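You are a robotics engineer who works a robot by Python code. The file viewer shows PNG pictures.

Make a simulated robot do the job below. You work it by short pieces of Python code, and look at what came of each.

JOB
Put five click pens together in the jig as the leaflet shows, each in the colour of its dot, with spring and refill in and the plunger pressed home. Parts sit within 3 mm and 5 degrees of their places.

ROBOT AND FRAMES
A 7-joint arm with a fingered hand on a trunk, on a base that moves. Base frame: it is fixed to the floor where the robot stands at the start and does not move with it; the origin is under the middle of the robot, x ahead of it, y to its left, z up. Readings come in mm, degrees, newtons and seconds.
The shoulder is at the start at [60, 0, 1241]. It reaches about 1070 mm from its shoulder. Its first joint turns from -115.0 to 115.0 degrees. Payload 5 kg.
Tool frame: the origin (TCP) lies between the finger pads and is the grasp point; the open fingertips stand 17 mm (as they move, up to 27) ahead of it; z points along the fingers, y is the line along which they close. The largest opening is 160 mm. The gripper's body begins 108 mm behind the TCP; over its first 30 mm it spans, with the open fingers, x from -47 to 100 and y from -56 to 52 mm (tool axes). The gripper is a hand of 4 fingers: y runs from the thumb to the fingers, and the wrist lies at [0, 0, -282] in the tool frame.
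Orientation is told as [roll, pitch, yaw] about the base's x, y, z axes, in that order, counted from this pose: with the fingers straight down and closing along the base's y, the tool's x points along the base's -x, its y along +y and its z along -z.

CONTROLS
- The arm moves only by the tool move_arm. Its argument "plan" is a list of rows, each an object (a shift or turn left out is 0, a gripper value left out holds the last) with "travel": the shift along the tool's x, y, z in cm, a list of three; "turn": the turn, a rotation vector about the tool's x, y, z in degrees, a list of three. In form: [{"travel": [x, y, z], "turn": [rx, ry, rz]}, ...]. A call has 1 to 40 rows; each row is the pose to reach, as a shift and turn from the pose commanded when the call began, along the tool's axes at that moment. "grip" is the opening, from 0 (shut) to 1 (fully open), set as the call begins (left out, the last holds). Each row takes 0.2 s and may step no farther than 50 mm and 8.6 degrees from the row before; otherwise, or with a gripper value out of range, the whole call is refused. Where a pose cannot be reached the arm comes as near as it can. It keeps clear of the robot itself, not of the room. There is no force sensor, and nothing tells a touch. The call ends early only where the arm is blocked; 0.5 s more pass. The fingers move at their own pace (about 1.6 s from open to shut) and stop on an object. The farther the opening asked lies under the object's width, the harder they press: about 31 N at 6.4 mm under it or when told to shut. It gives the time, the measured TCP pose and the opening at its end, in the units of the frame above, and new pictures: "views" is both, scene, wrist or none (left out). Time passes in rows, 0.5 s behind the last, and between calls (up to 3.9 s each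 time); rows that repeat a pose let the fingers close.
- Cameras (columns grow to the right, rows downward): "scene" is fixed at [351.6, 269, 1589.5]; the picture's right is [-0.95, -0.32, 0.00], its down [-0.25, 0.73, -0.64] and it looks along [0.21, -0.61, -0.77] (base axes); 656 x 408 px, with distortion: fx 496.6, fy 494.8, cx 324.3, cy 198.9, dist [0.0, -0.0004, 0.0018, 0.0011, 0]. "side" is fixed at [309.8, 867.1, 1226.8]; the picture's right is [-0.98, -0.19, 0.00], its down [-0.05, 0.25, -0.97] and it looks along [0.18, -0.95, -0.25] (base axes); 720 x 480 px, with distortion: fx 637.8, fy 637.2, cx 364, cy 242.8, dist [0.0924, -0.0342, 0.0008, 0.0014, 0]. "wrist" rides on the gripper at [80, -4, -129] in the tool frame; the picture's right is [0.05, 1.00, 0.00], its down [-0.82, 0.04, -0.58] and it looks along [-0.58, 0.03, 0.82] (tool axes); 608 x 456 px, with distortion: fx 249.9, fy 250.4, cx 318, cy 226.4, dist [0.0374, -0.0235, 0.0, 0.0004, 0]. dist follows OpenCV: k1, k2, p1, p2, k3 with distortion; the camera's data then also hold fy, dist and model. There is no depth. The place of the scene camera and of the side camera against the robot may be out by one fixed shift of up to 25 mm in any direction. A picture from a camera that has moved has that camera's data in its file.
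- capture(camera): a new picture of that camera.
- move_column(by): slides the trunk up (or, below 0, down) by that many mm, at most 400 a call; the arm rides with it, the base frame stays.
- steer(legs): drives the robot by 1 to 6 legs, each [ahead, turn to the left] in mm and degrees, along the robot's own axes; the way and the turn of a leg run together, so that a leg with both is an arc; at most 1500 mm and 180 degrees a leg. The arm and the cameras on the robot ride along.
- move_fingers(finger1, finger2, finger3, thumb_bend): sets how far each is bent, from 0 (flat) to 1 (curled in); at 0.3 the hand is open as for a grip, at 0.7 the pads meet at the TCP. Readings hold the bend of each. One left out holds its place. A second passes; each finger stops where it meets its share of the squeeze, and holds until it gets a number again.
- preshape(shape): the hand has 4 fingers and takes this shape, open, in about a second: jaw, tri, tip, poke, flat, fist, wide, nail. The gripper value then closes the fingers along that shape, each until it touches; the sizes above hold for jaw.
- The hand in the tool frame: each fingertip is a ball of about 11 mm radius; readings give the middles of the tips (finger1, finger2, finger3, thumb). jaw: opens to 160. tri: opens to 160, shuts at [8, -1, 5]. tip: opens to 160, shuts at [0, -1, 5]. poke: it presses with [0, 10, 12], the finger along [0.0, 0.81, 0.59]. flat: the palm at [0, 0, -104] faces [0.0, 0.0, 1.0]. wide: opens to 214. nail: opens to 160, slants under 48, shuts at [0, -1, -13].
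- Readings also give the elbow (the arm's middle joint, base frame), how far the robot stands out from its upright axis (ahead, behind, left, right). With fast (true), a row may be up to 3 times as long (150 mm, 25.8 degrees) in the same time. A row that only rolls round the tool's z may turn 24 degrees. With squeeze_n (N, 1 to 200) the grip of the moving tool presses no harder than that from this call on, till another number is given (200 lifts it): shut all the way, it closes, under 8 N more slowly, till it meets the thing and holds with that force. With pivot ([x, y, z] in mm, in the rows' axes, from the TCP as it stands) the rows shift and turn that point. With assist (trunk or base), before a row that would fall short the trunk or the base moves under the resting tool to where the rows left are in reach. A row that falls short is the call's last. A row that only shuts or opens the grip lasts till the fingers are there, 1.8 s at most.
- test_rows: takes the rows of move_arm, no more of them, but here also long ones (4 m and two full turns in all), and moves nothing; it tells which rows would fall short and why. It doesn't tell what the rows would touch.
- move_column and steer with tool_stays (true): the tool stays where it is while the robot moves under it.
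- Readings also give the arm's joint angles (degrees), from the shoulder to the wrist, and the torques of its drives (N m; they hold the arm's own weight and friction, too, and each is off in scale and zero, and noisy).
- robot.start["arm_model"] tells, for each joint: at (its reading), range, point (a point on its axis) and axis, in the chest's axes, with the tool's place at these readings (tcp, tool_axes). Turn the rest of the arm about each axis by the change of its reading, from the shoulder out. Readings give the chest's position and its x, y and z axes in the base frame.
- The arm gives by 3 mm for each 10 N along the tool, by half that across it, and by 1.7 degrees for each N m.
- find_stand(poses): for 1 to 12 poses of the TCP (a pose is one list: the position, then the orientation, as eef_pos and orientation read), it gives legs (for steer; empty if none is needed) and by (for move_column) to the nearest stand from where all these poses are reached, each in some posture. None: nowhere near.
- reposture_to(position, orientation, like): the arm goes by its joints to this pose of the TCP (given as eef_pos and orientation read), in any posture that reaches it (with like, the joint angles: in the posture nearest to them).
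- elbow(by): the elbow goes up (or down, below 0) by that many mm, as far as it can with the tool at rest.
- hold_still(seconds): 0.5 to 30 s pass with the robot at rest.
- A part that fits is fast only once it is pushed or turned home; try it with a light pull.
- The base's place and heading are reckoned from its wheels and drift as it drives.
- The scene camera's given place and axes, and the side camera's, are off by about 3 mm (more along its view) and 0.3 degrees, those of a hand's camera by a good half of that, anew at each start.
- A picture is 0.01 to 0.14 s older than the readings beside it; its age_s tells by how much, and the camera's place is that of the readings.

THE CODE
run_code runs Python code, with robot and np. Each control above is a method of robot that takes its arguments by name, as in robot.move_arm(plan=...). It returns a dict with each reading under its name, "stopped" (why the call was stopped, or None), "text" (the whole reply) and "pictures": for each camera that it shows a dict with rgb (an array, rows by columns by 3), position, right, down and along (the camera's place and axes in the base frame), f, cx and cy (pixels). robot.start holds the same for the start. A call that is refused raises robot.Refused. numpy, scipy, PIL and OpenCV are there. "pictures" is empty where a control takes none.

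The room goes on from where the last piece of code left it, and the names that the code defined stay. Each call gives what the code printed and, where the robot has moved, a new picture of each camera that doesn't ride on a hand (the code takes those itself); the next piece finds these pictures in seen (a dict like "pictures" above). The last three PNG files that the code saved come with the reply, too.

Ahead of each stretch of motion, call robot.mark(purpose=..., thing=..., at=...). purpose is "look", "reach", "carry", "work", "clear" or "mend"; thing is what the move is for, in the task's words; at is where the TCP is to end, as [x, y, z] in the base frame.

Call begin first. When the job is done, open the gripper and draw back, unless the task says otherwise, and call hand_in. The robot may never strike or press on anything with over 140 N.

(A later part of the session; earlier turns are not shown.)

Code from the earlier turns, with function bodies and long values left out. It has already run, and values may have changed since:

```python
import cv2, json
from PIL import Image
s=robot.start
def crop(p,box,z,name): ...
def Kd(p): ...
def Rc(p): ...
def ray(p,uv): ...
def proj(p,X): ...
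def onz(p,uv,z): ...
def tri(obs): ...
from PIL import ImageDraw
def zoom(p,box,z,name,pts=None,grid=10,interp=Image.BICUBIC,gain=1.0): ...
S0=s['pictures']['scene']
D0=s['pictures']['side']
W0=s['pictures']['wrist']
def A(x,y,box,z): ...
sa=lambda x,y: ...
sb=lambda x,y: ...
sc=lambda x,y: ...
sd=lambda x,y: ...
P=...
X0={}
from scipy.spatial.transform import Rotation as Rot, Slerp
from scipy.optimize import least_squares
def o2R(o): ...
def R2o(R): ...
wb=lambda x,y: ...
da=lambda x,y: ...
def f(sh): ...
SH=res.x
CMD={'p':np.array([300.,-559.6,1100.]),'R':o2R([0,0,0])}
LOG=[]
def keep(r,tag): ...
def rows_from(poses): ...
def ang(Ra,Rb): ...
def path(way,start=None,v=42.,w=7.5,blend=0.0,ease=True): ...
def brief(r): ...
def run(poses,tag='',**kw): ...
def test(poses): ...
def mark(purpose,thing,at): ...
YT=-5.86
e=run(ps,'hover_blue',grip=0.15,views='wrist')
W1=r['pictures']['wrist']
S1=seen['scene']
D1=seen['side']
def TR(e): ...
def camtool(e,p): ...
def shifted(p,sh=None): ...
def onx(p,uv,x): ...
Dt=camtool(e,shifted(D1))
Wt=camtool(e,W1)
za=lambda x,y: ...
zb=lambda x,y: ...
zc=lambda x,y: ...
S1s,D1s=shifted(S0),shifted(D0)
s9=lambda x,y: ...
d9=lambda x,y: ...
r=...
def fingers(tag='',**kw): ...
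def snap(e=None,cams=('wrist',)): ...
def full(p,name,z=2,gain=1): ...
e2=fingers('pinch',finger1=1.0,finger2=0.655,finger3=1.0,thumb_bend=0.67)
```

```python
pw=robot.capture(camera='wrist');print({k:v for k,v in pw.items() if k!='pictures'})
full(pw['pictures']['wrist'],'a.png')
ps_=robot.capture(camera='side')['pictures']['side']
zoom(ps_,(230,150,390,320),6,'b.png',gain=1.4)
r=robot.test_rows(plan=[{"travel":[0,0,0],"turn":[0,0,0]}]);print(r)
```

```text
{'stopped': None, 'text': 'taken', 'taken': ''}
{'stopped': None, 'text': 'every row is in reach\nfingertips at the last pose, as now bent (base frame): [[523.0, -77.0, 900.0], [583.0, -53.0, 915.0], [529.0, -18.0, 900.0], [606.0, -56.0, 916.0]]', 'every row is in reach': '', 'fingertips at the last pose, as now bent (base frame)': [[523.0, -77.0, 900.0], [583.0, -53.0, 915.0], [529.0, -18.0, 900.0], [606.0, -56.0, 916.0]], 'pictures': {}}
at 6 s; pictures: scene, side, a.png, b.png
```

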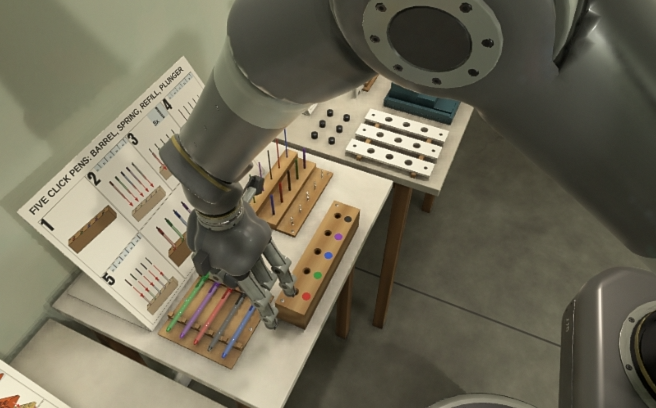

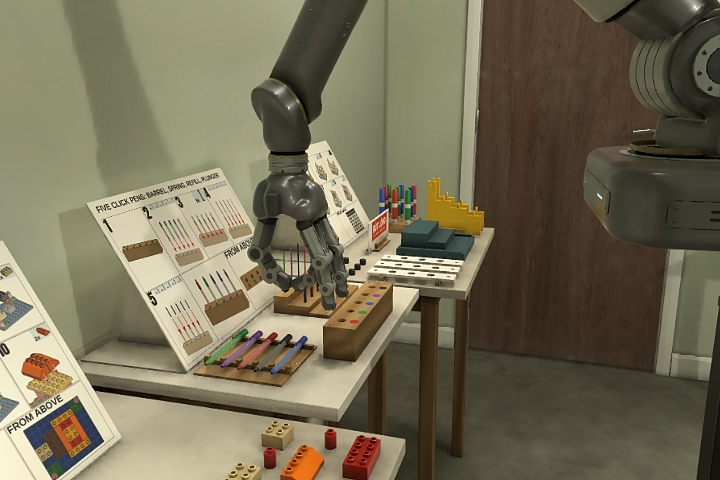

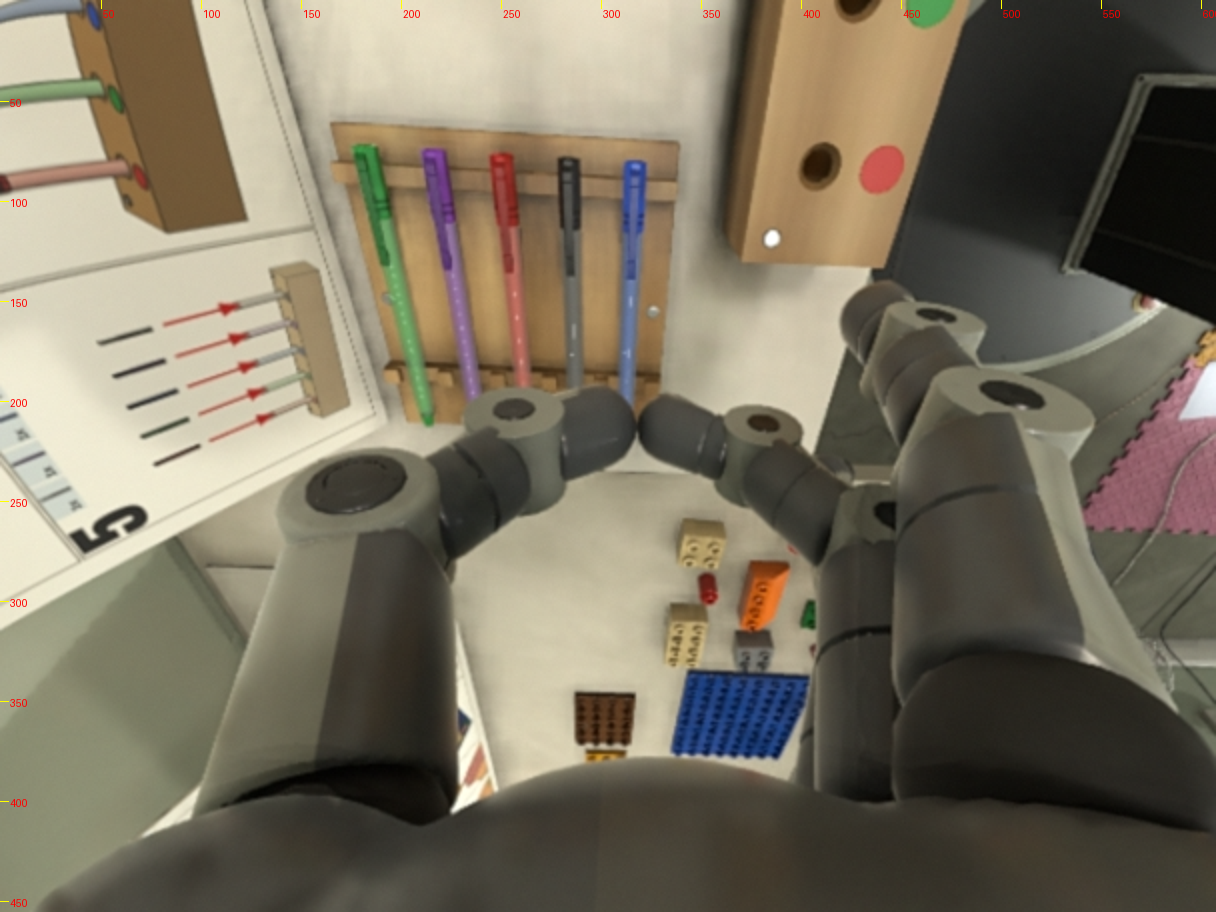

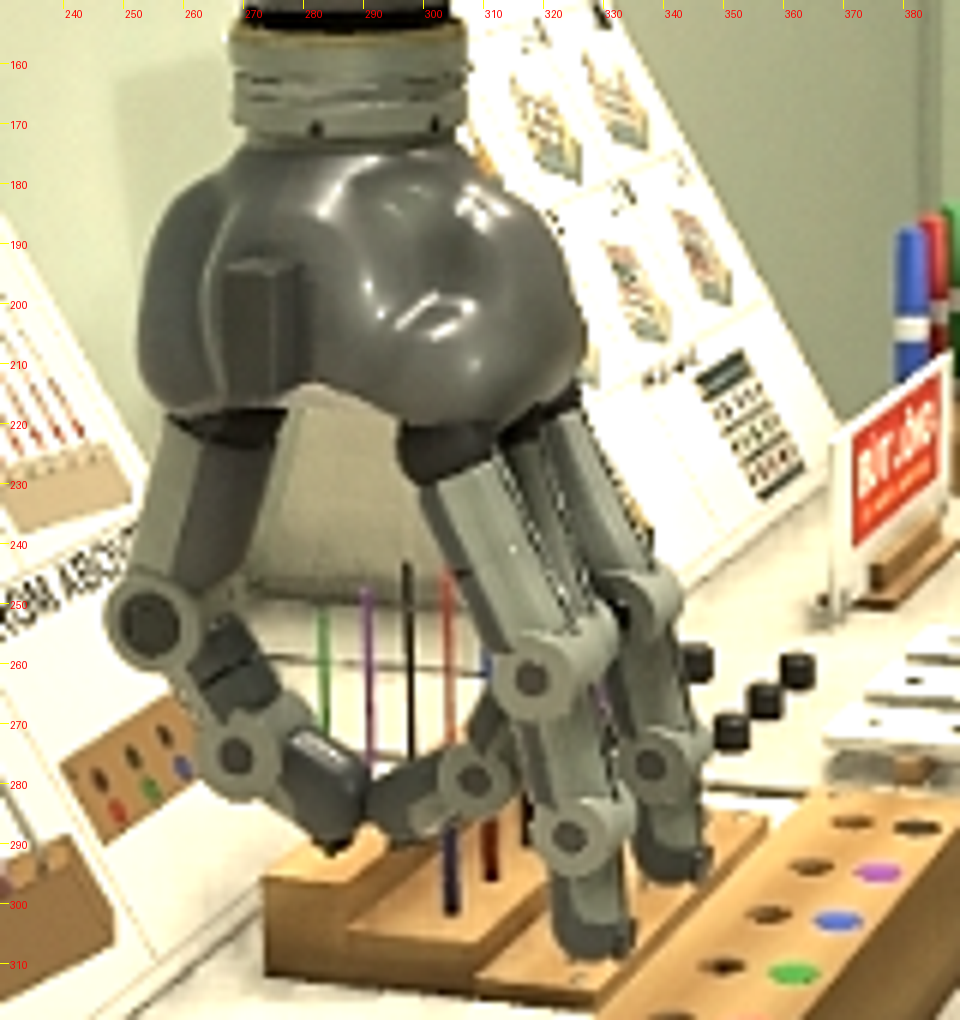

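```python
r=robot.hold_still(seconds=2.5);e3=keep(r,'curl');brief(r)
snap(e3,('wrist','side','scene'))
full(e3['pictures']['wrist'],'a.png')
zoom(e3['pictures']['side'],(230,150,390,320),8,'b.png',gain=1.4)
```

```text
t 8.4 pos [593.7, -52.1, 914.3] ori [-0.2, 0.0, 84.1] w 21.3 stop None | cmd [596. -55. 915.] dR 0.20
   tips [[30.2, -20.6, -16.3], [0.8, 20.9, 5.4], [-29.2, -20.2, -16.3], [0.2, -19.2, 4.4]] bend [0.85, 0.65, 0.85, 0.67] q [-11.5, 44.0, -21.4, 105.2, 15.2, 41.1, 149.6]
at 8 s; pictures: scene, side, a.png, b.png
```

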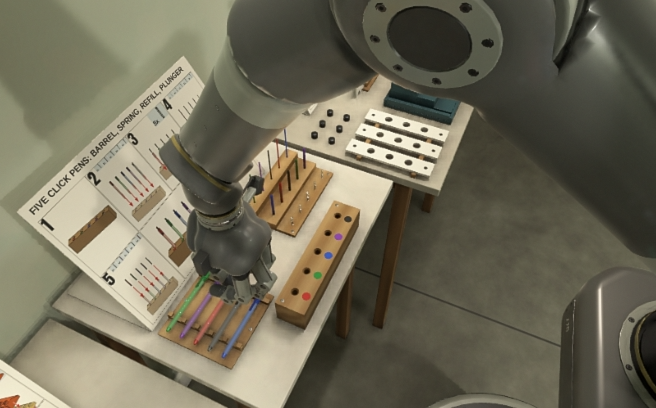

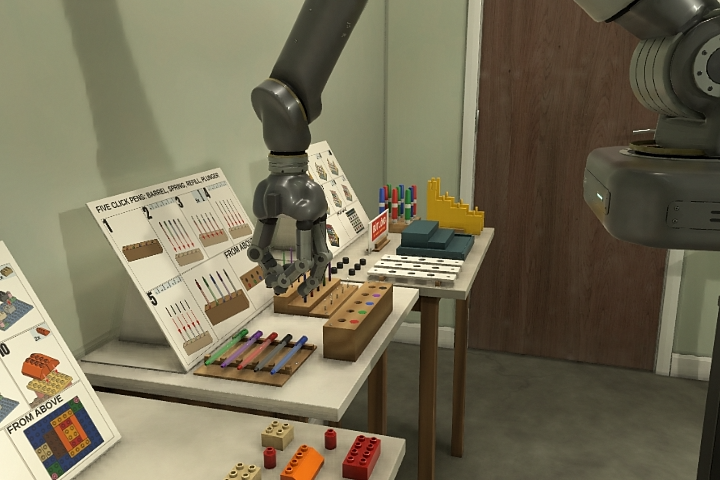

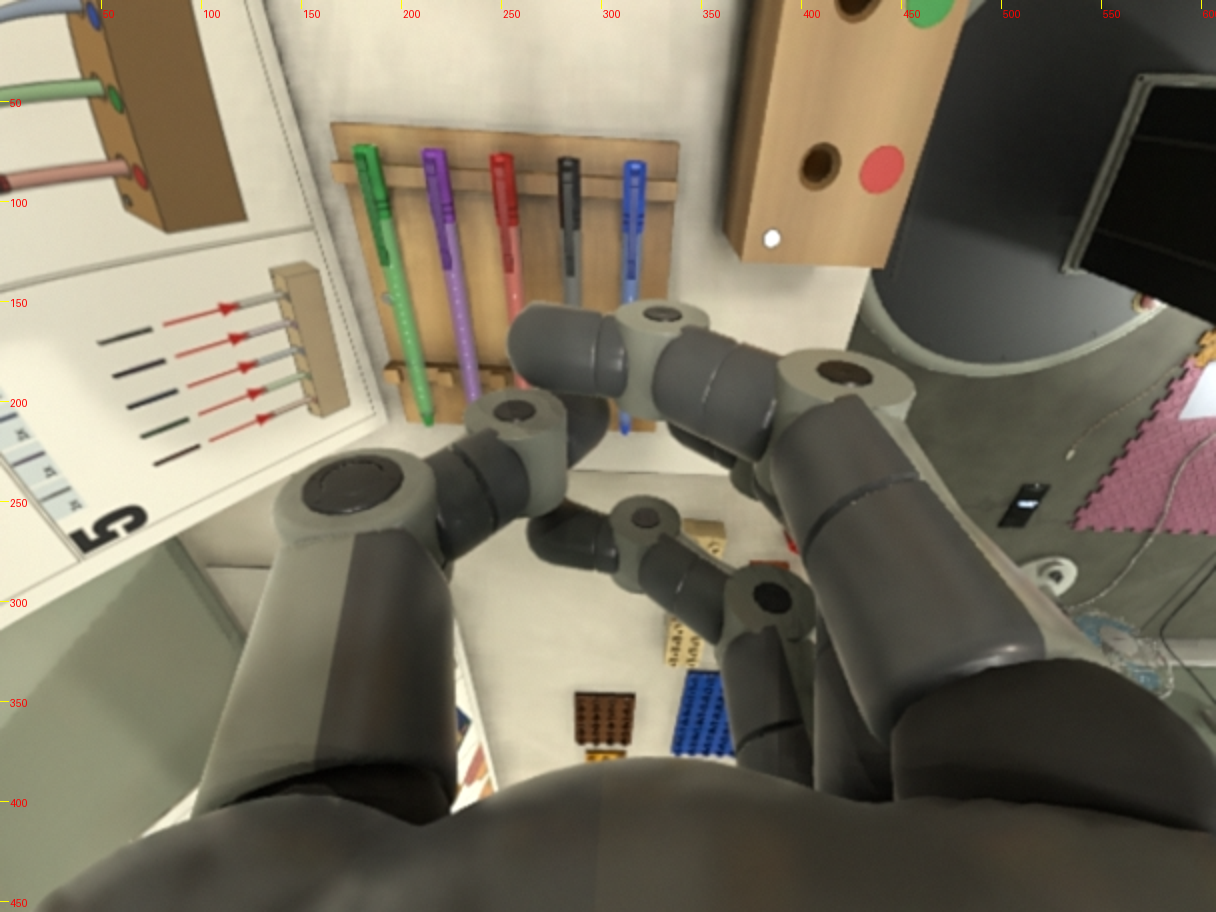

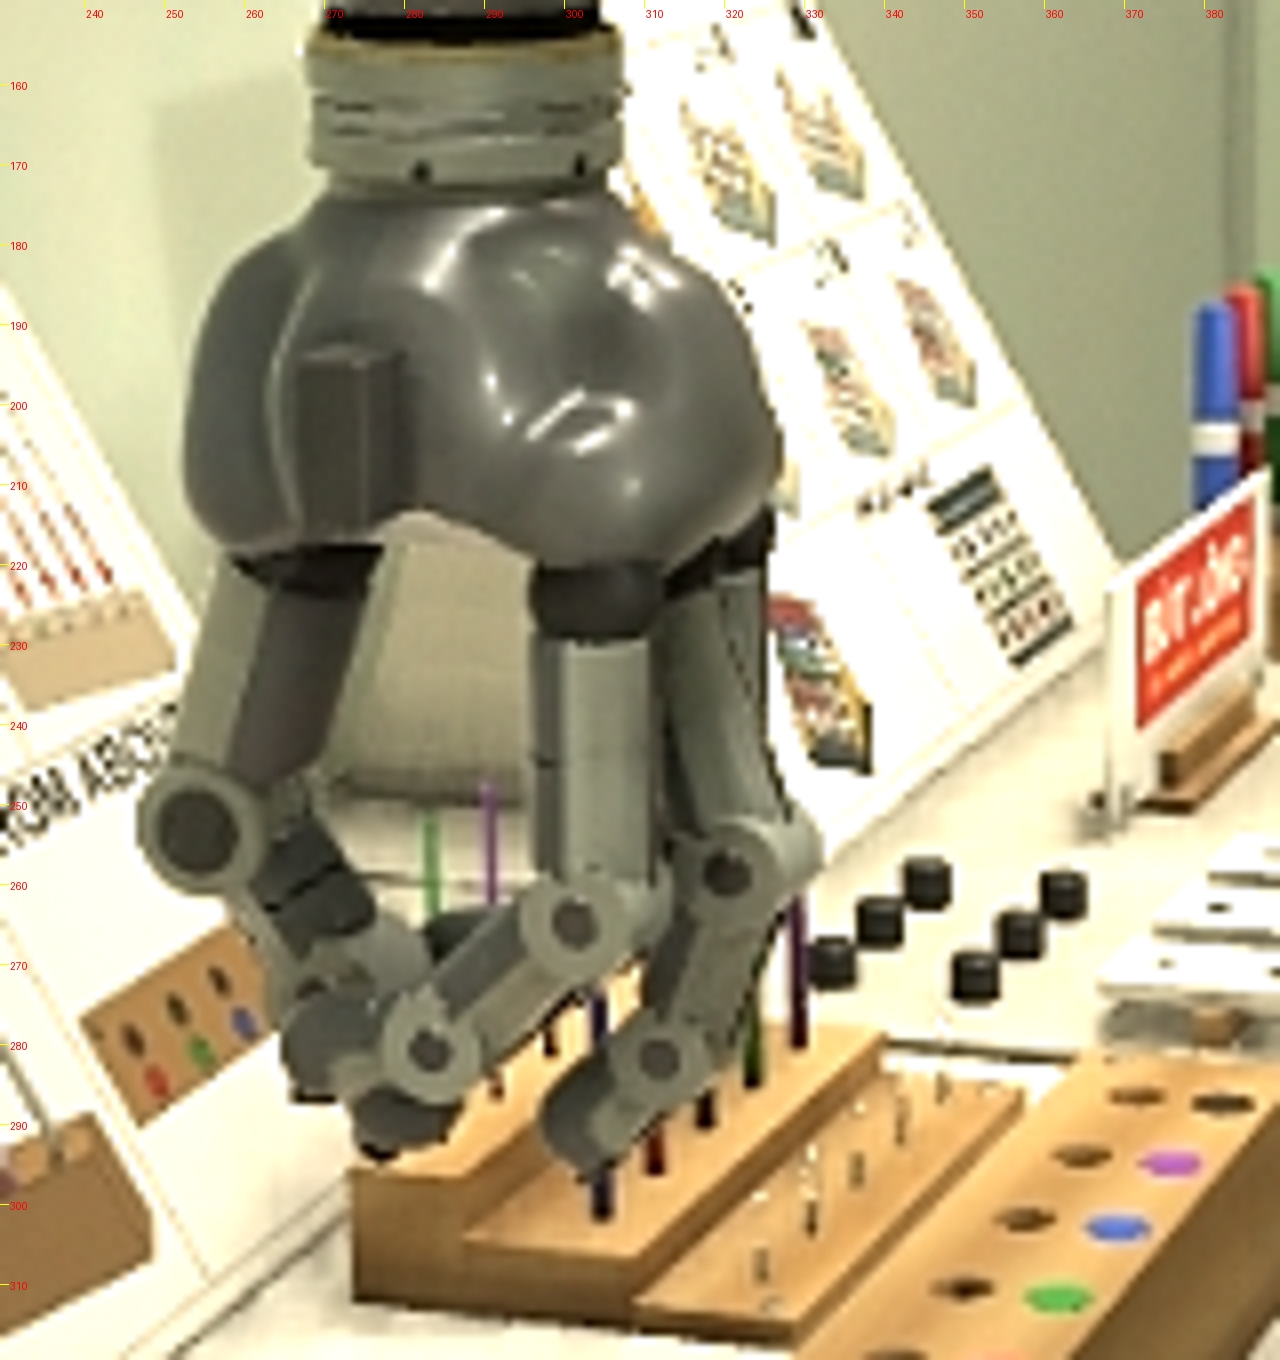

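```python
from scipy.ndimage import map_coordinates, gaussian_filter
for ee in (e,e2,e3):
    pp=ee['pictures']['wrist'];q=camtool(ee,pp);print(pp['position'],pp['along'],np.round(q['position'],2),np.round([q['right'],q['down'],q['along']],4).tolist())
W3=e3['pictures']['wrist'];Wt=camtool(e3,W3);Dt=camtool(e3,shifted(e3['pictures']['side']))
h=lambda x,y:(x/2-.5,y/2-.5)
for n,uv,x in [('th_dip',h(514,410),13),('th_pip',h(352,482),14),('f1_dip',h(662,314),42),('f1_pip',h(844,373),43),('f3_dip',h(646,517),-18),('f3_pip',h(772,598),-17)]:print(n,np.round(onx(Wt,uv,x),1))
for n,uv,x in [('th_pip',za(198,828),-14),('f2_dip',za(662,1058),-12),('f2_pip',za(727,874),-13),('f3_dip',za(429,1049),-42),('f3_pip',za(575,924),-43),('f2_tip',za(598,1115),0),('f2_nail',za(597,1178),0),('th_nail',za(378,1160),0)]:print(n,np.round(onx(Dt,uv,x),1))
# rectify the rack on the plane of the barrel axes
th=np.radians(YT);EV=np.array([np.cos(th),np.sin(th),0]);EU=np.array([-np.sin(th),np.cos(th),0]);EZ=np.array([0,0,1.])
O=np.array([524.9,-107.4,0])
def UV(v,u,z): return O+v*EV+u*EU+z*EZ
def toUV(X): X=np.array(X)-O; return np.array([X@EV,X@EU,X@EZ])
def rect(p,org,ax,ay,rx,ry,res=0.2):
    xs=np.arange(rx[0],rx[1],res);ys=np.arange(ry[0],ry[1],res)
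    G=org+xs[None,:,None]*ax+ys[:,None,None]*ay
    uv=proj(p,G.reshape(-1,3)).reshape(len(ys),len(xs),2).astype(np.float32)
    return cv2.remap(p['rgb'],uv[...,0],uv[...,1],cv2.INTER_CUBIC),xs,ys
def showrect(im,xs,ys,name,step=10,gain=1):
    I=Image.fromarray(np.clip(im.astype(float)*gain,0,255).astype(np.uint8));d=ImageDraw.Draw(I);res=xs[1]-xs[0]
    for x in np.arange(np.ceil(xs[0]/step)*step,xs[-1],step):
        X=(x-xs[0])/res;d.line([X,0,X,8],fill=(255,255,0));d.text((X+2,8),'%g'%x,fill=(255,0,0))
    for y in np.arange(np.ceil(ys[0]/step)*step,ys[-1],step):
        Y=(y-ys[0])/res;d.line([0,Y,8,Y],fill=(255,255,0));d.text((10,Y-4),'%g'%y,fill=(255,0,0))
    if name:I.save(name)
    return I
im,xs,ys=rect(W1,UV(0,0,796.5),EV,EU,(40,200),(-10,155),0.15);showrect(im,xs,ys,'a.png')
for u in(12,25,65,80,95):
    row=im[(np.abs(ys-u)<2)].mean(0).astype(float);g=np.linalg.norm(np.gradient(gaussian_filter(row,(2,0)),axis=0),axis=1)
    out=[]
    for c in 65.5+28*np.arange(5):
        L=np.where((xs>c-7)&(xs<c-3))[0];Rr_=np.where((xs>c+3)&(xs<c+7))[0]
        l=xs[L[g[L].argmax()]];r_=xs[Rr_[g[Rr_].argmax()]];out.append((round((l+r_)/2,1),round(r_-l,1)))
    print(u,[(float(a),float(b)) for a,b in out])
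# leaflet
bl=X0['leaf_bl']+SH;tl=X0['leaf_tl']+SH;tr_=X0['leaf_tr']+SH
ax=(tr_-tl)/np.linalg.norm(tr_-tl);ay=(bl-tl)/np.linalg.norm(bl-tl);LEAF=(tl,ax,ay)
a1,xs,ys=rect(S1s,tl,ax,ay,(0,420),(0,303),0.35);showrect(a1,xs,ys,'b.png',50)
a1,xs,ys=rect(W1,tl,ax,ay,(0,300),(100,303),0.25);showrect(a1,xs,ys,'c.png',50)
```

```text
[ 589.1 -131.5 1043.7] [ 0.0321  0.5756 -0.8171] [  79.31   -3.7  -128.95] [[0.0525, 0.9986, 0.0002], [-0.8149, 0.0429, -0.5781], [-0.5773, 0.0301, 0.816]]
[ 589.  -132.6 1042.5] [ 0.035   0.5766 -0.8163] [  80.56   -4.27 -128.18] [[0.051, 0.9987, 0.001], [-0.815, 0.0422, -0.5778], [-0.5771, 0.0287, 0.8162]]
[ 589.  -132.6 1042.5] [ 0.0349  0.5766 -0.8163] [  80.56   -4.05 -128.19] [[0.051, 0.9987, 0.0025], [-0.815, 0.0431, -0.5778], [-0.5771, 0.0274, 0.8162]]
th_dip [ 13.  -32.9 -15.4]
th_pip [ 14.  -58.7 -48.2]
f1_dip [ 42.    3.2 -19.8]
f1_pip [ 43.   34.  -47.9]
f3_dip [-18.    3.3 -20.3]
f3_pip [-17.   33.7 -48.4]
th_pip [-14.  -57.1 -50.1]
f2_dip [-12.   39.7 -11. ]
f2_pip [-13.   54.1 -50. ]
f3_dip [-42.    3.9 -18.7]
f3_pip [-43.   34.9 -46.8]
f2_tip [ 0.  21.   6.5]
f2_nail [ 0.  20.5 19.8]
th_nail [  0.  -27.1  20.9]
12 [(66.3, 9.4), (94.7, 9.6), (123.1, 10.2), (151.3, 10.2), (178.0, 7.2)]
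25 [(66.5, 9.4), (94.7, 9.6), (123.0, 10.9), (151.2, 10.3), (178.9, 11.1)]
65 [(66.4, 9.0), (94.4, 9.4), (123.1, 9.3), (150.5, 11.5), (178.7, 11.5)]
80 [(66.2, 8.4), (94.5, 9.4), (122.9, 9.0), (149.0, 7.3), (178.6, 11.7)]
95 [(66.2, 7.6), (94.4, 9.1), (121.7, 6.4), (149.7, 6.4), (179.1, 10.6)]
at 8 s; pictures: a.png, b.png, c.png
```

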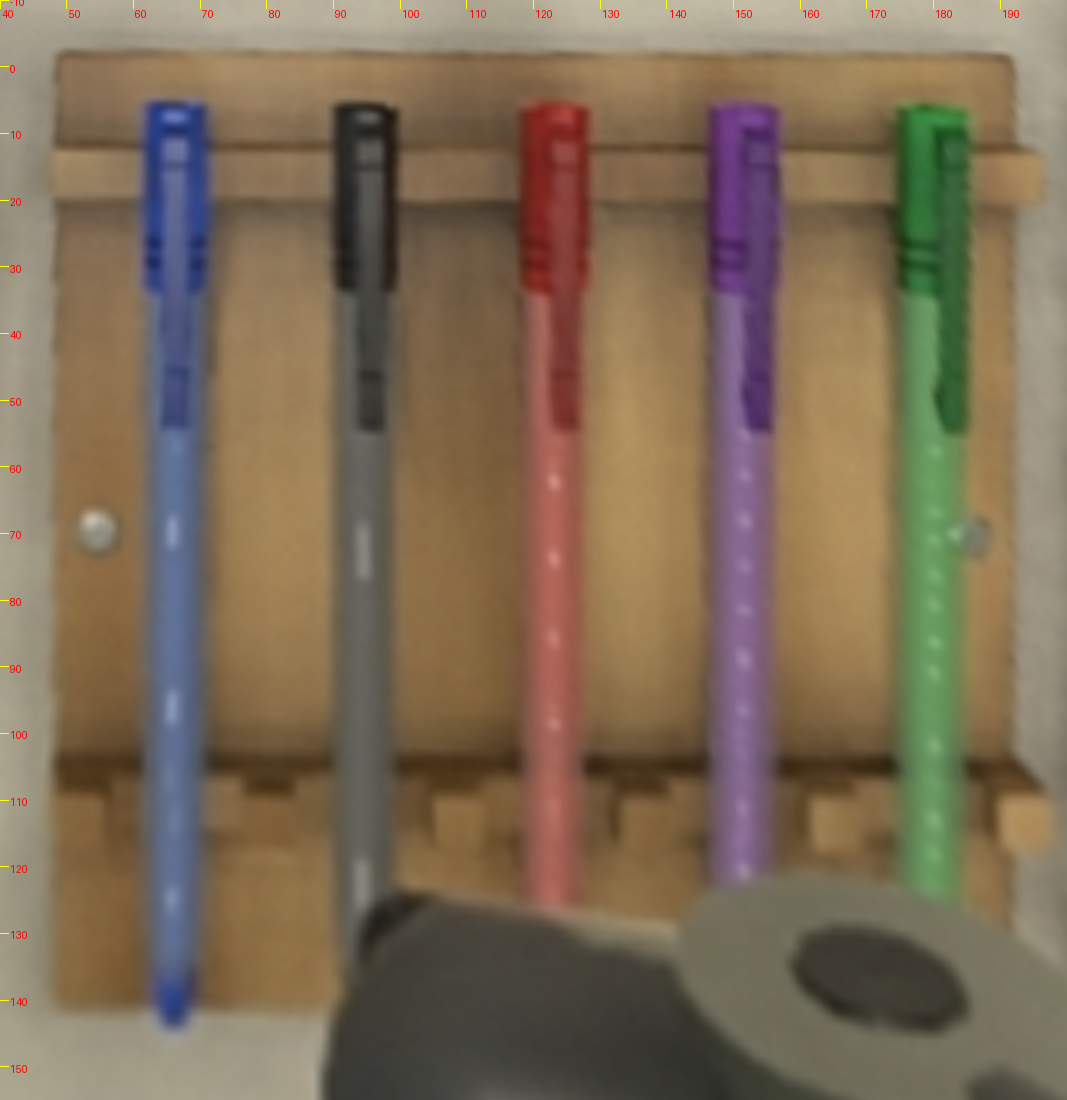

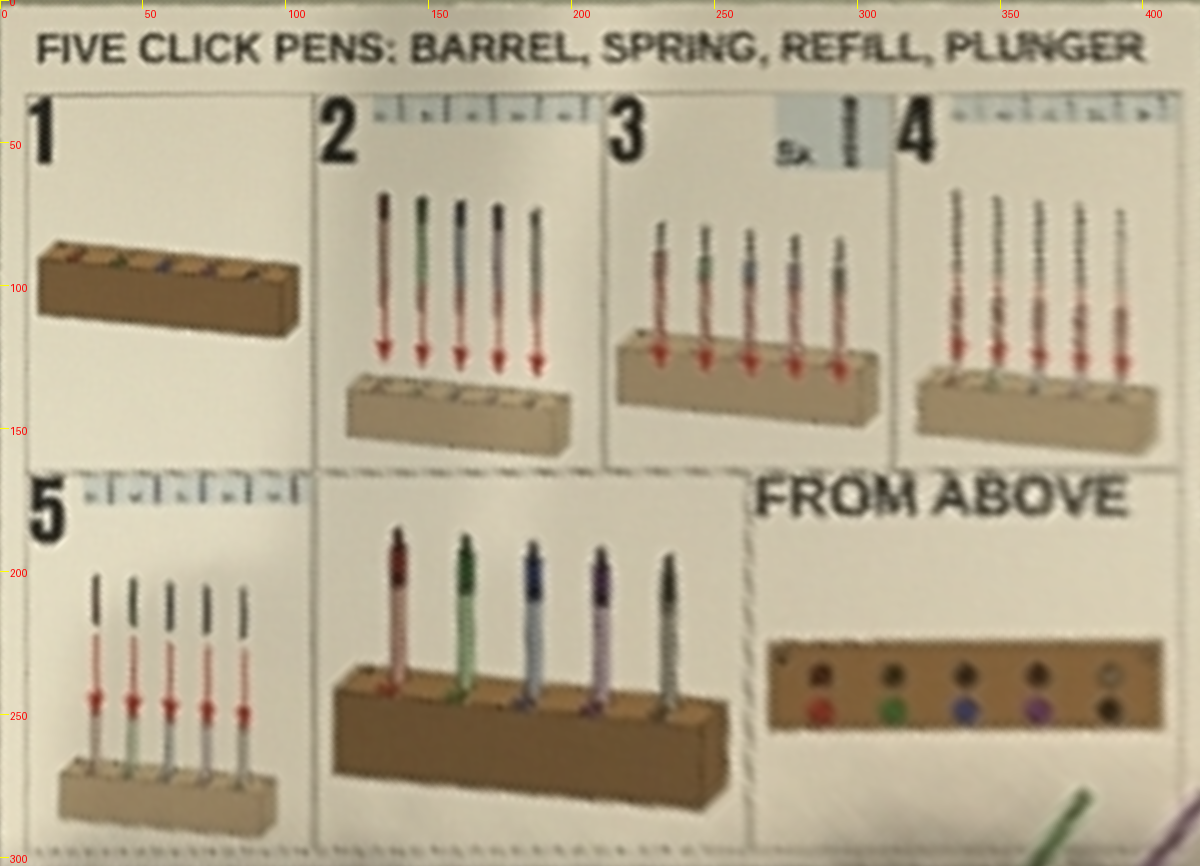

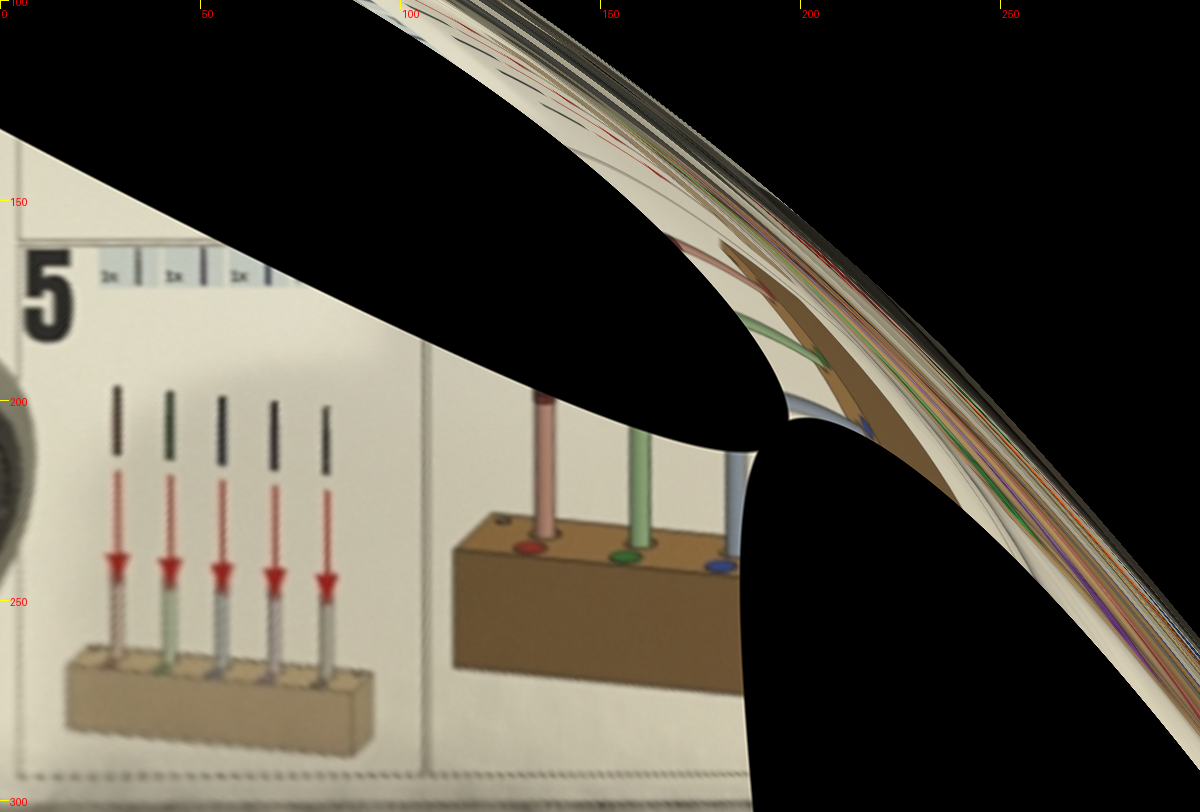

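```python
def frame(x=None,z=None):
    z=z/np.linalg.norm(z);x=x-(x@z)*z;x/=np.linalg.norm(x);return np.array([x,np.cross(z,x),z]).T
def Rbar(rho): r_=np.radians(rho);return frame(x=-EU,z=np.sin(r_)*EV-np.cos(r_)*EZ)
CMD['p']=np.array([593.9,-52.3,914.4]);CMD['R']=o2R([-0.2,0.03,84.12])
VB={'blue':66.3,'black':94.4,'red':122.5,'purple':150.6,'green':178.7};ZB=796.8
TH=np.array([0,-19.2,4.2])
def thumb_pose(v,u,z,R,th=None): return UV(v,u,z)-R@(TH if th is None else th)
Rb=Rbar(9)
pre=thumb_pose(VB['blue']+14.1,59,ZB+32,Rb);fin=thumb_pose(VB['blue']+28.1-15.6,59,ZB+7.2,Rb)
print(pre,fin)
mark('reach','blue barrel',fin)
e4=run(path([(pre,Rb)],v=25),'pre_blue',views='wrist',squeeze_n=15)
snap(e4,('side','scene'))
full(e4['pictures']['wrist'],'a.png')
zoom(e4['pictures']['side'],(230,250,350,385),9,'b.png',gain=1.3)
```

```text
[591.3855333  -54.91376985 829.9447493 ] [589.79389436 -54.75041293 805.1447493 ]
t 9.9 pos [593.8, -56.5, 829.4] ori [-8.7, 0.0, 84.1] w 31.6 stop None | cmd [591.4 -54.9 829.9] dR 0.30
   tips [[30.6, -26.2, -31.3], [0.8, 20.9, 5.4], [-29.8, -25.8, -30.7], [0.2, -19.2, 4.4]] bend [0.91, 0.65, 0.91, 0.67] q [-2.5, 49.9, -10.0, 110.4, 28.8, 15.5, 147.3]
at 10 s; pictures: scene, side, a.png, b.png
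```

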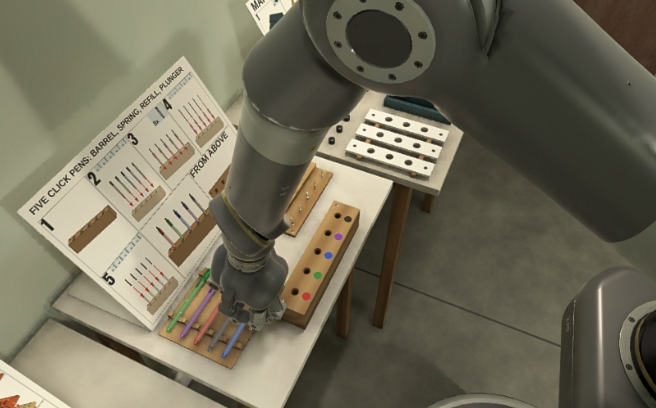

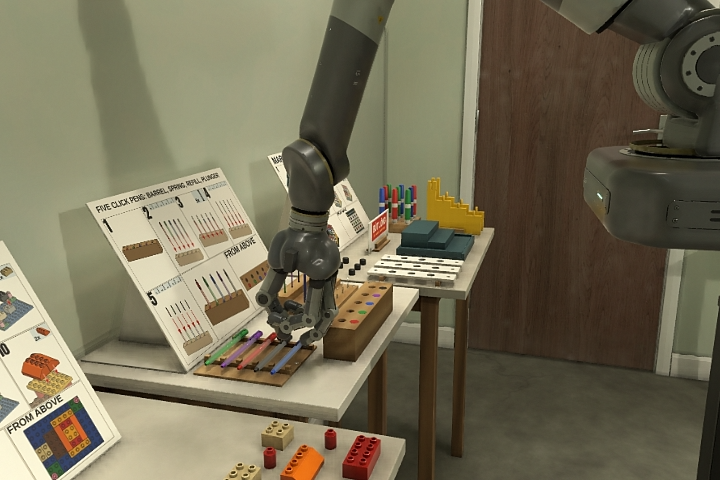

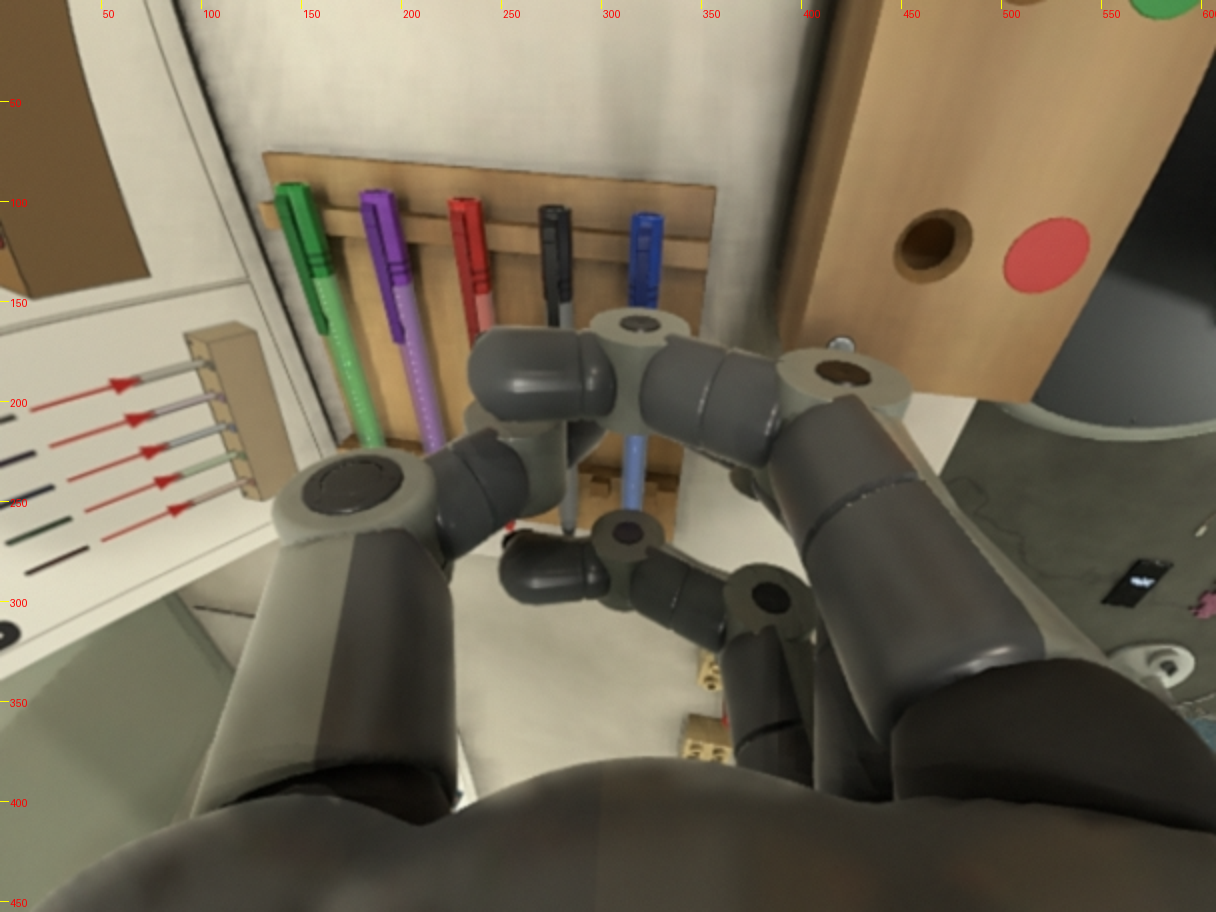

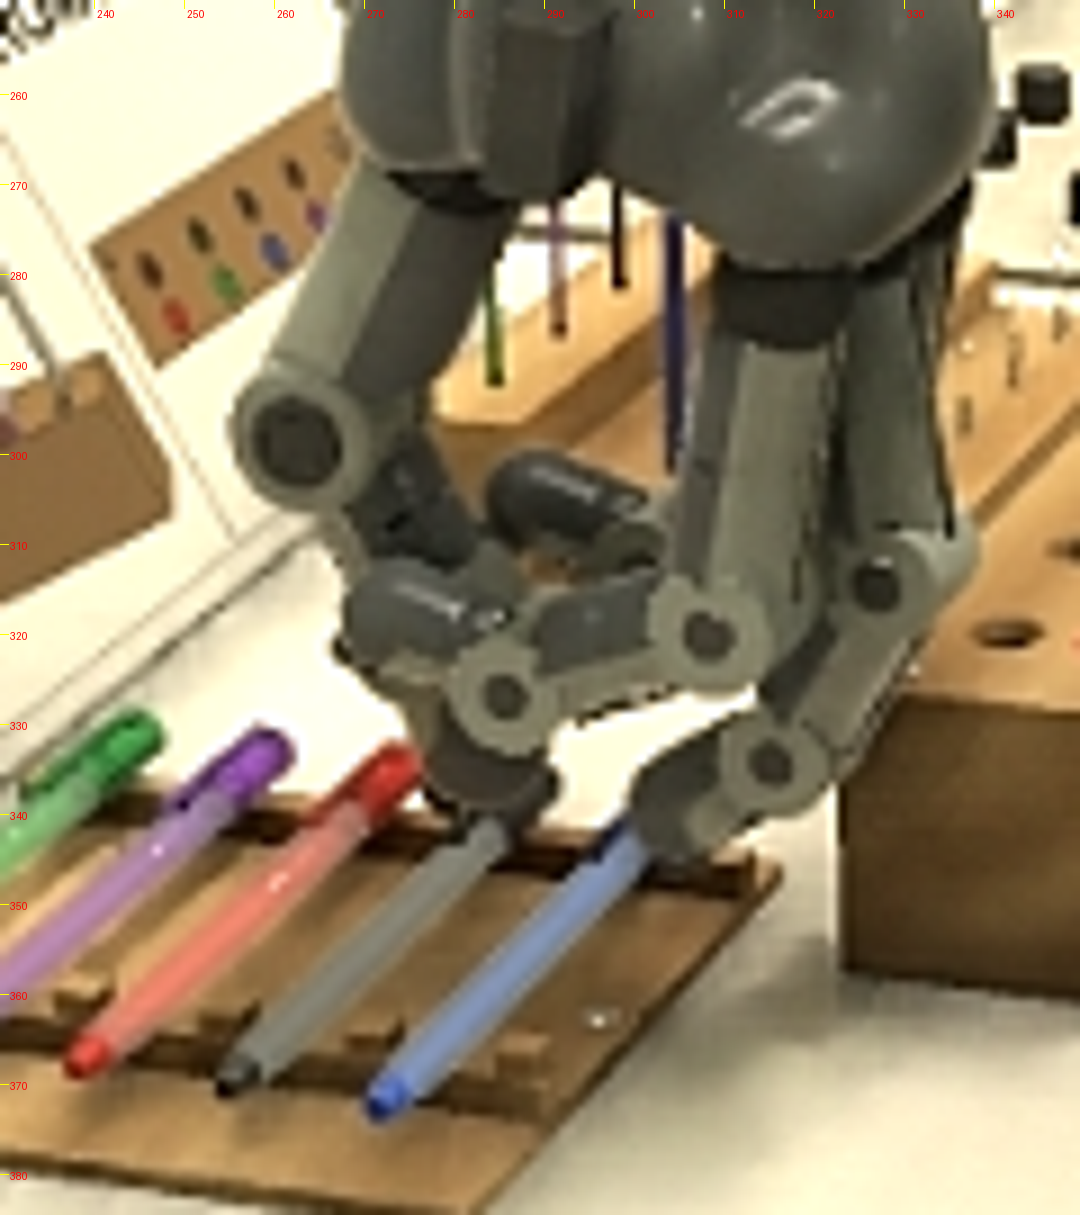

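```python
print(e4['pictures']['wrist']['position'],np.round(camtool(e4,e4['pictures']['wrist'])['position'],2))
e0=dict(s);e0['tag']='start'
# nominal camera in the tool frame: mean of the given ones
qs=[camtool(ee,ee['pictures']['wrist']) for ee in(e0,e,e2,e4)]
CT0=np.array([80.,-4,-129]);CR0=Rot.from_matrix([Rc(q) for q in qs]).mean().as_matrix();print(np.mean([q['position'] for q in qs],0),CR0)
def mkcam(base,pos,R):
    q=dict(base);q['position']=np.array(pos);q['right'],q['down'],q['along']=R;return q
def sph_outline(cam,C,r,n=72):
    o=np.array(cam['position']);d=np.array(C)-o;L=np.linalg.norm(d);d=d/L
    a=np.array(cam['right'])-(np.array(cam['right'])@d)*d;a/=np.linalg.norm(a);b=np.cross(d,a)
    t=np.linspace(0,2*np.pi,n,endpoint=False)
    return proj(cam,o+d*(L-r*r/L)+r*np.sqrt(1-r*r/L/L)*(np.cos(t)[:,None]*a+np.sin(t)[:,None]*b))
RAD=[10,10,10,12.5]
def tipview(ee,cam,idx,z=9,half=32):
    out=[]
    for i in idx:
        c=proj(cam,ee['fingertips'][i]);box=(int(c[0])-half,int(c[1])-half,int(c[0])+half,int(c[1])+half)
        im=Image.fromarray(np.clip(ee['pictures']['wrist']['rgb']*1.5,0,255).astype(np.uint8)).crop(box).resize((2*half*z,2*half*z),Image.BICUBIC);d=ImageDraw.Draw(im)
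        for q in sph_outline(cam,ee['fingertips'][i],RAD[i]):
            x=(q[0]-box[0]+.5)*z;y=(q[1]-box[1]+.5)*z;d.ellipse([x-1,y-1,x+1,y+1],fill=(255,0,0))
        out.append(im)
    return out
def sheet(ims,cols,name):
    w=max(i.width for i in ims);h_=max(i.height for i in ims);S=Image.new('RGB',(w*cols,h_*((len(ims)+cols-1)//cols)))
    for k,i in enumerate(ims):S.paste(i,(w*(k%cols),h_*(k//cols)))
    S.save(name)
camN=mkcam(W0,CT0,CR0)
sheet(tipview(e,camN,[3,1],6)+tipview(e2,camN,[3,1,0],6)+tipview(e3,camN,[0,2],6)+tipview(e4,camN,[0,2],6)+tipview(e0,camN,[3,0,1],6),4,'a.png')
```

```text
[ 569.2 -134.8  959.1] [  80.41   -3.39 -130.69]
[  80.32162445   -3.60316628 -129.23014158] [[ 5.11041073e-02  9.98693224e-01  4.64210228e-04]
 [-8.15677570e-01  4.20072080e-02 -5.76979632e-01]
 [-5.76245149e-01  2.91073831e-02  8.16758403e-01]]
at 10 s; pictures: a.png
```

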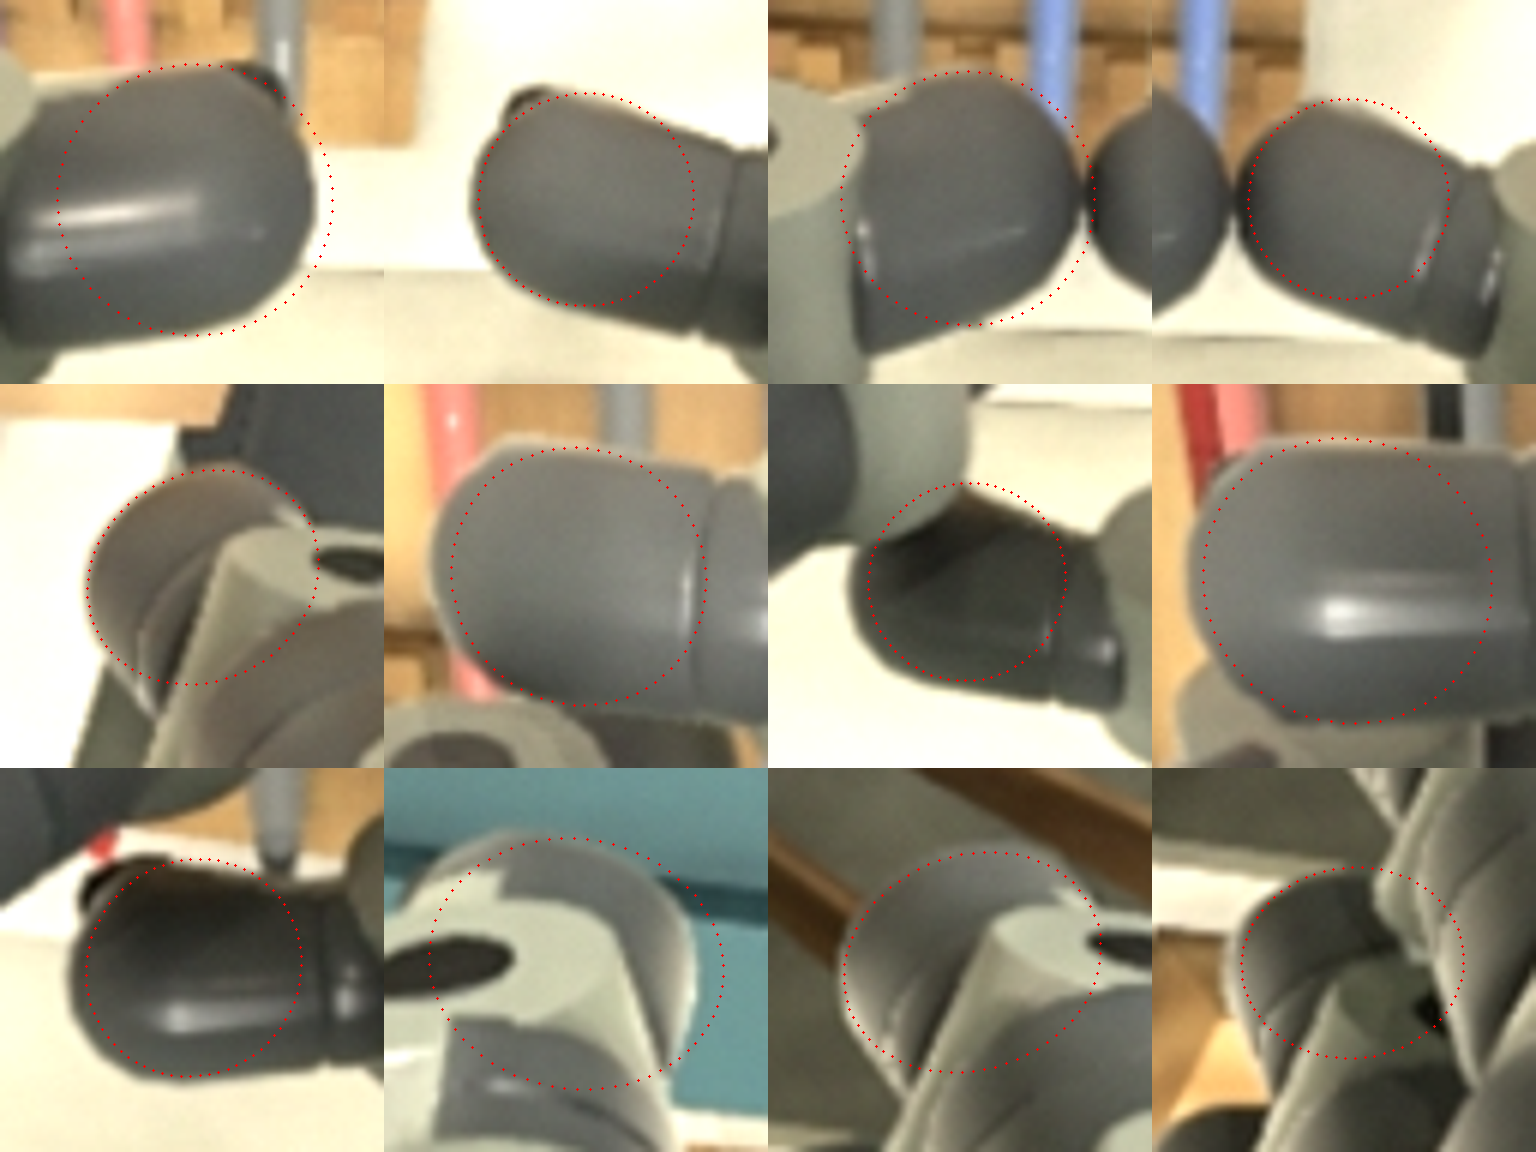

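```python
def meas_circle(p,C,r,tol=1.8,search=4.0,res=0.1,dbg=None,arc=None):
    """centre of a level circle of radius about r near C; returns (centre 3D on that level, radius, rms, inliers)"""
    Rm=r+search+tol+1
    im,xs,ys=rect(p,np.array(C,float),EV,EU,(-Rm,Rm),(-Rm,Rm),res)
    f=gaussian_filter(im.astype(float),(2,2,0));gy,gx=np.gradient(f,axis=(0,1))
    t=np.linspace(0,2*np.pi,72,endpoint=False);c,s_=np.cos(t),np.sin(t)
    def rg(cx,cy,rr):
        X=(cx+rr*c[:,None]-xs[0])/res;Y=(cy+rr*s_[:,None]-ys[0])/res
        return np.sqrt(sum((map_coordinates(gx[...,k],[Y,X],order=1)*c[:,None]+map_coordinates(gy[...,k],[Y,X],order=1)*s_[:,None])**2 for k in range(3)))
    best=max(((np.sqrt(rg(a,b,np.array([r]))).mean(),a,b) for a in np.arange(-search,search+.1,.5) for b in np.arange(-search,search+.1,.5)))
    x=np.array([best[1],best[2],r])
    for it in range(3):
        rr=np.arange(x[2]-tol/(1+it*.5),x[2]+tol/(1+it*.5),0.04);G=rg(x[0],x[1],rr[None,:]);k=G.argmax(1)
        ok=(k>0)&(k<len(rr)-1)
        px=x[0]+rr[k]*c;py=x[1]+rr[k]*s_
        sol=least_squares(lambda q:np.hypot(px[ok]-q[0],py[ok]-q[1])-q[2],x,loss='cauchy',f_scale=0.2);x=sol.x
    if dbg is not None:
        I=Image.fromarray(im);d=ImageDraw.Draw(I)
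        for a in t[::2]:d.point([(x[0]+x[2]*np.cos(a)-xs[0])/res,(x[1]+x[2]*np.sin(a)-ys[0])/res],fill=(0,255,255))
        dbg.append(I)
    return np.array(C,float)+x[0]*EV+x[1]*EU,x[2],float(np.median(np.abs(sol.fun))),ok.mean()
COL=['red','green','blue','purple','black']
LM={}
for c in COL: LM['h_'+c]=X0['h_'+c]+SH;LM['d_'+c]=X0['d_'+c]+SH
for k in LM:LM[k][2]=836.4
OBS=[]  # (image key, landmark, uv, sigma)
IM={'S':S1s,'D':D1s,'w0':W0,'w1':W1,'w3':W3,'w4':e4['pictures']['wrist']}
EE={'w0':e0,'w1':e,'w3':e3,'w4':e4}
dbg=[]
for ik,ks in [('S',list(LM)),('D',list(LM)),('w1',['h_red','d_red']),('w3',['h_red','d_red']),('w4',['h_red','d_red'])]:
    for k in ks:
        C,rr,rms,ok=meas_circle(IM[ik],LM[k],7.3 if k[0]=='h' else 8,dbg=dbg,tol=1.3,search=3)
        print(ik,k,np.round(toUV(C),1),round(rr,2),round(rms,2),round(ok,2))
        if ik[0]=='w' or k[0]=='d':OBS.append((ik,k,proj(IM[ik],C),0.15 if ik[0]=='w' else 0.2))
sheet(dbg,5,'a.png')
zoom(IM['w4'],(125,70,365,180),6,'b.png');zoom(IM['w4'],(270,150,530,290),5,'c.png',gain=1.3)
```

```text
S h_red [-1.200e+00 -1.000e-01  8.364e+02] 7.08 0.18 0.83
S d_red [-2.330e+01 -1.000e-01  8.364e+02] 7.42 0.16 0.99
S h_green [ -1.1 -46.2 836.4] 7.17 0.15 0.83
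S d_green [-23.2 -46.1 836.4] 7.2 0.16 0.96
S h_blue [ -1.3 -92.4 836.4] 7.17 0.12 0.76
S d_blue [-23.2 -92.5 836.4] 7.35 0.22 0.96
S h_purple [  -1.5 -138.5  836.4] 6.88 0.15 0.93
S d_purple [ -23.1 -138.7  836.4] 7.64 0.13 0.88
S h_black [  -2.  -184.3  836.4] 6.83 0.15 0.78
S d_black [ -23.1 -184.8  836.4] 7.41 0.17 0.97
D h_red [1.100e+00 7.000e-01 8.364e+02] 7.13 0.12 0.68
D d_red [-2.100e+01 -1.000e-01  8.364e+02] 7.76 0.22 0.75
D h_green [  1.3 -46.2 836.4] 7.07 0.21 0.68
D d_green [-21.2 -46.2 836.4] 7.45 0.23 0.67
D h_blue [  1.3 -92.3 836.4] 7.06 0.2 0.67
D d_blue [-20.9 -92.1 836.4] 7.58 0.18 0.67
D h_purple [   1.4 -137.6  836.4] 7.11 0.22 0.69
D d_purple [ -19.9 -138.5  836.4] 7.51 0.2 0.74
D h_black [   1.4 -183.9  836.4] 6.9 0.16 0.65
D d_black [ -20.8 -184.6  836.4] 7.87 0.26 0.62
w1 h_red [4.000e-01 4.000e-01 8.364e+02] 7.41 0.06 0.96
w1 d_red [-2.190e+01  4.000e-01  8.364e+02] 7.58 0.06 1.0
w3 h_red [ 1.600e+00 -8.000e-01  8.364e+02] 7.38 0.05 0.93
w3 d_red [-20.5  -0.9 836.4] 7.55 0.06 1.0
w4 h_red [4.000e-01 4.000e-01 8.364e+02] 7.57 0.03 1.0
w4 d_red [-2.220e+01  3.000e-01  8.364e+02] 7.7 0.04 1.0
at 10 s; pictures: a.png, b.png, c.png
```

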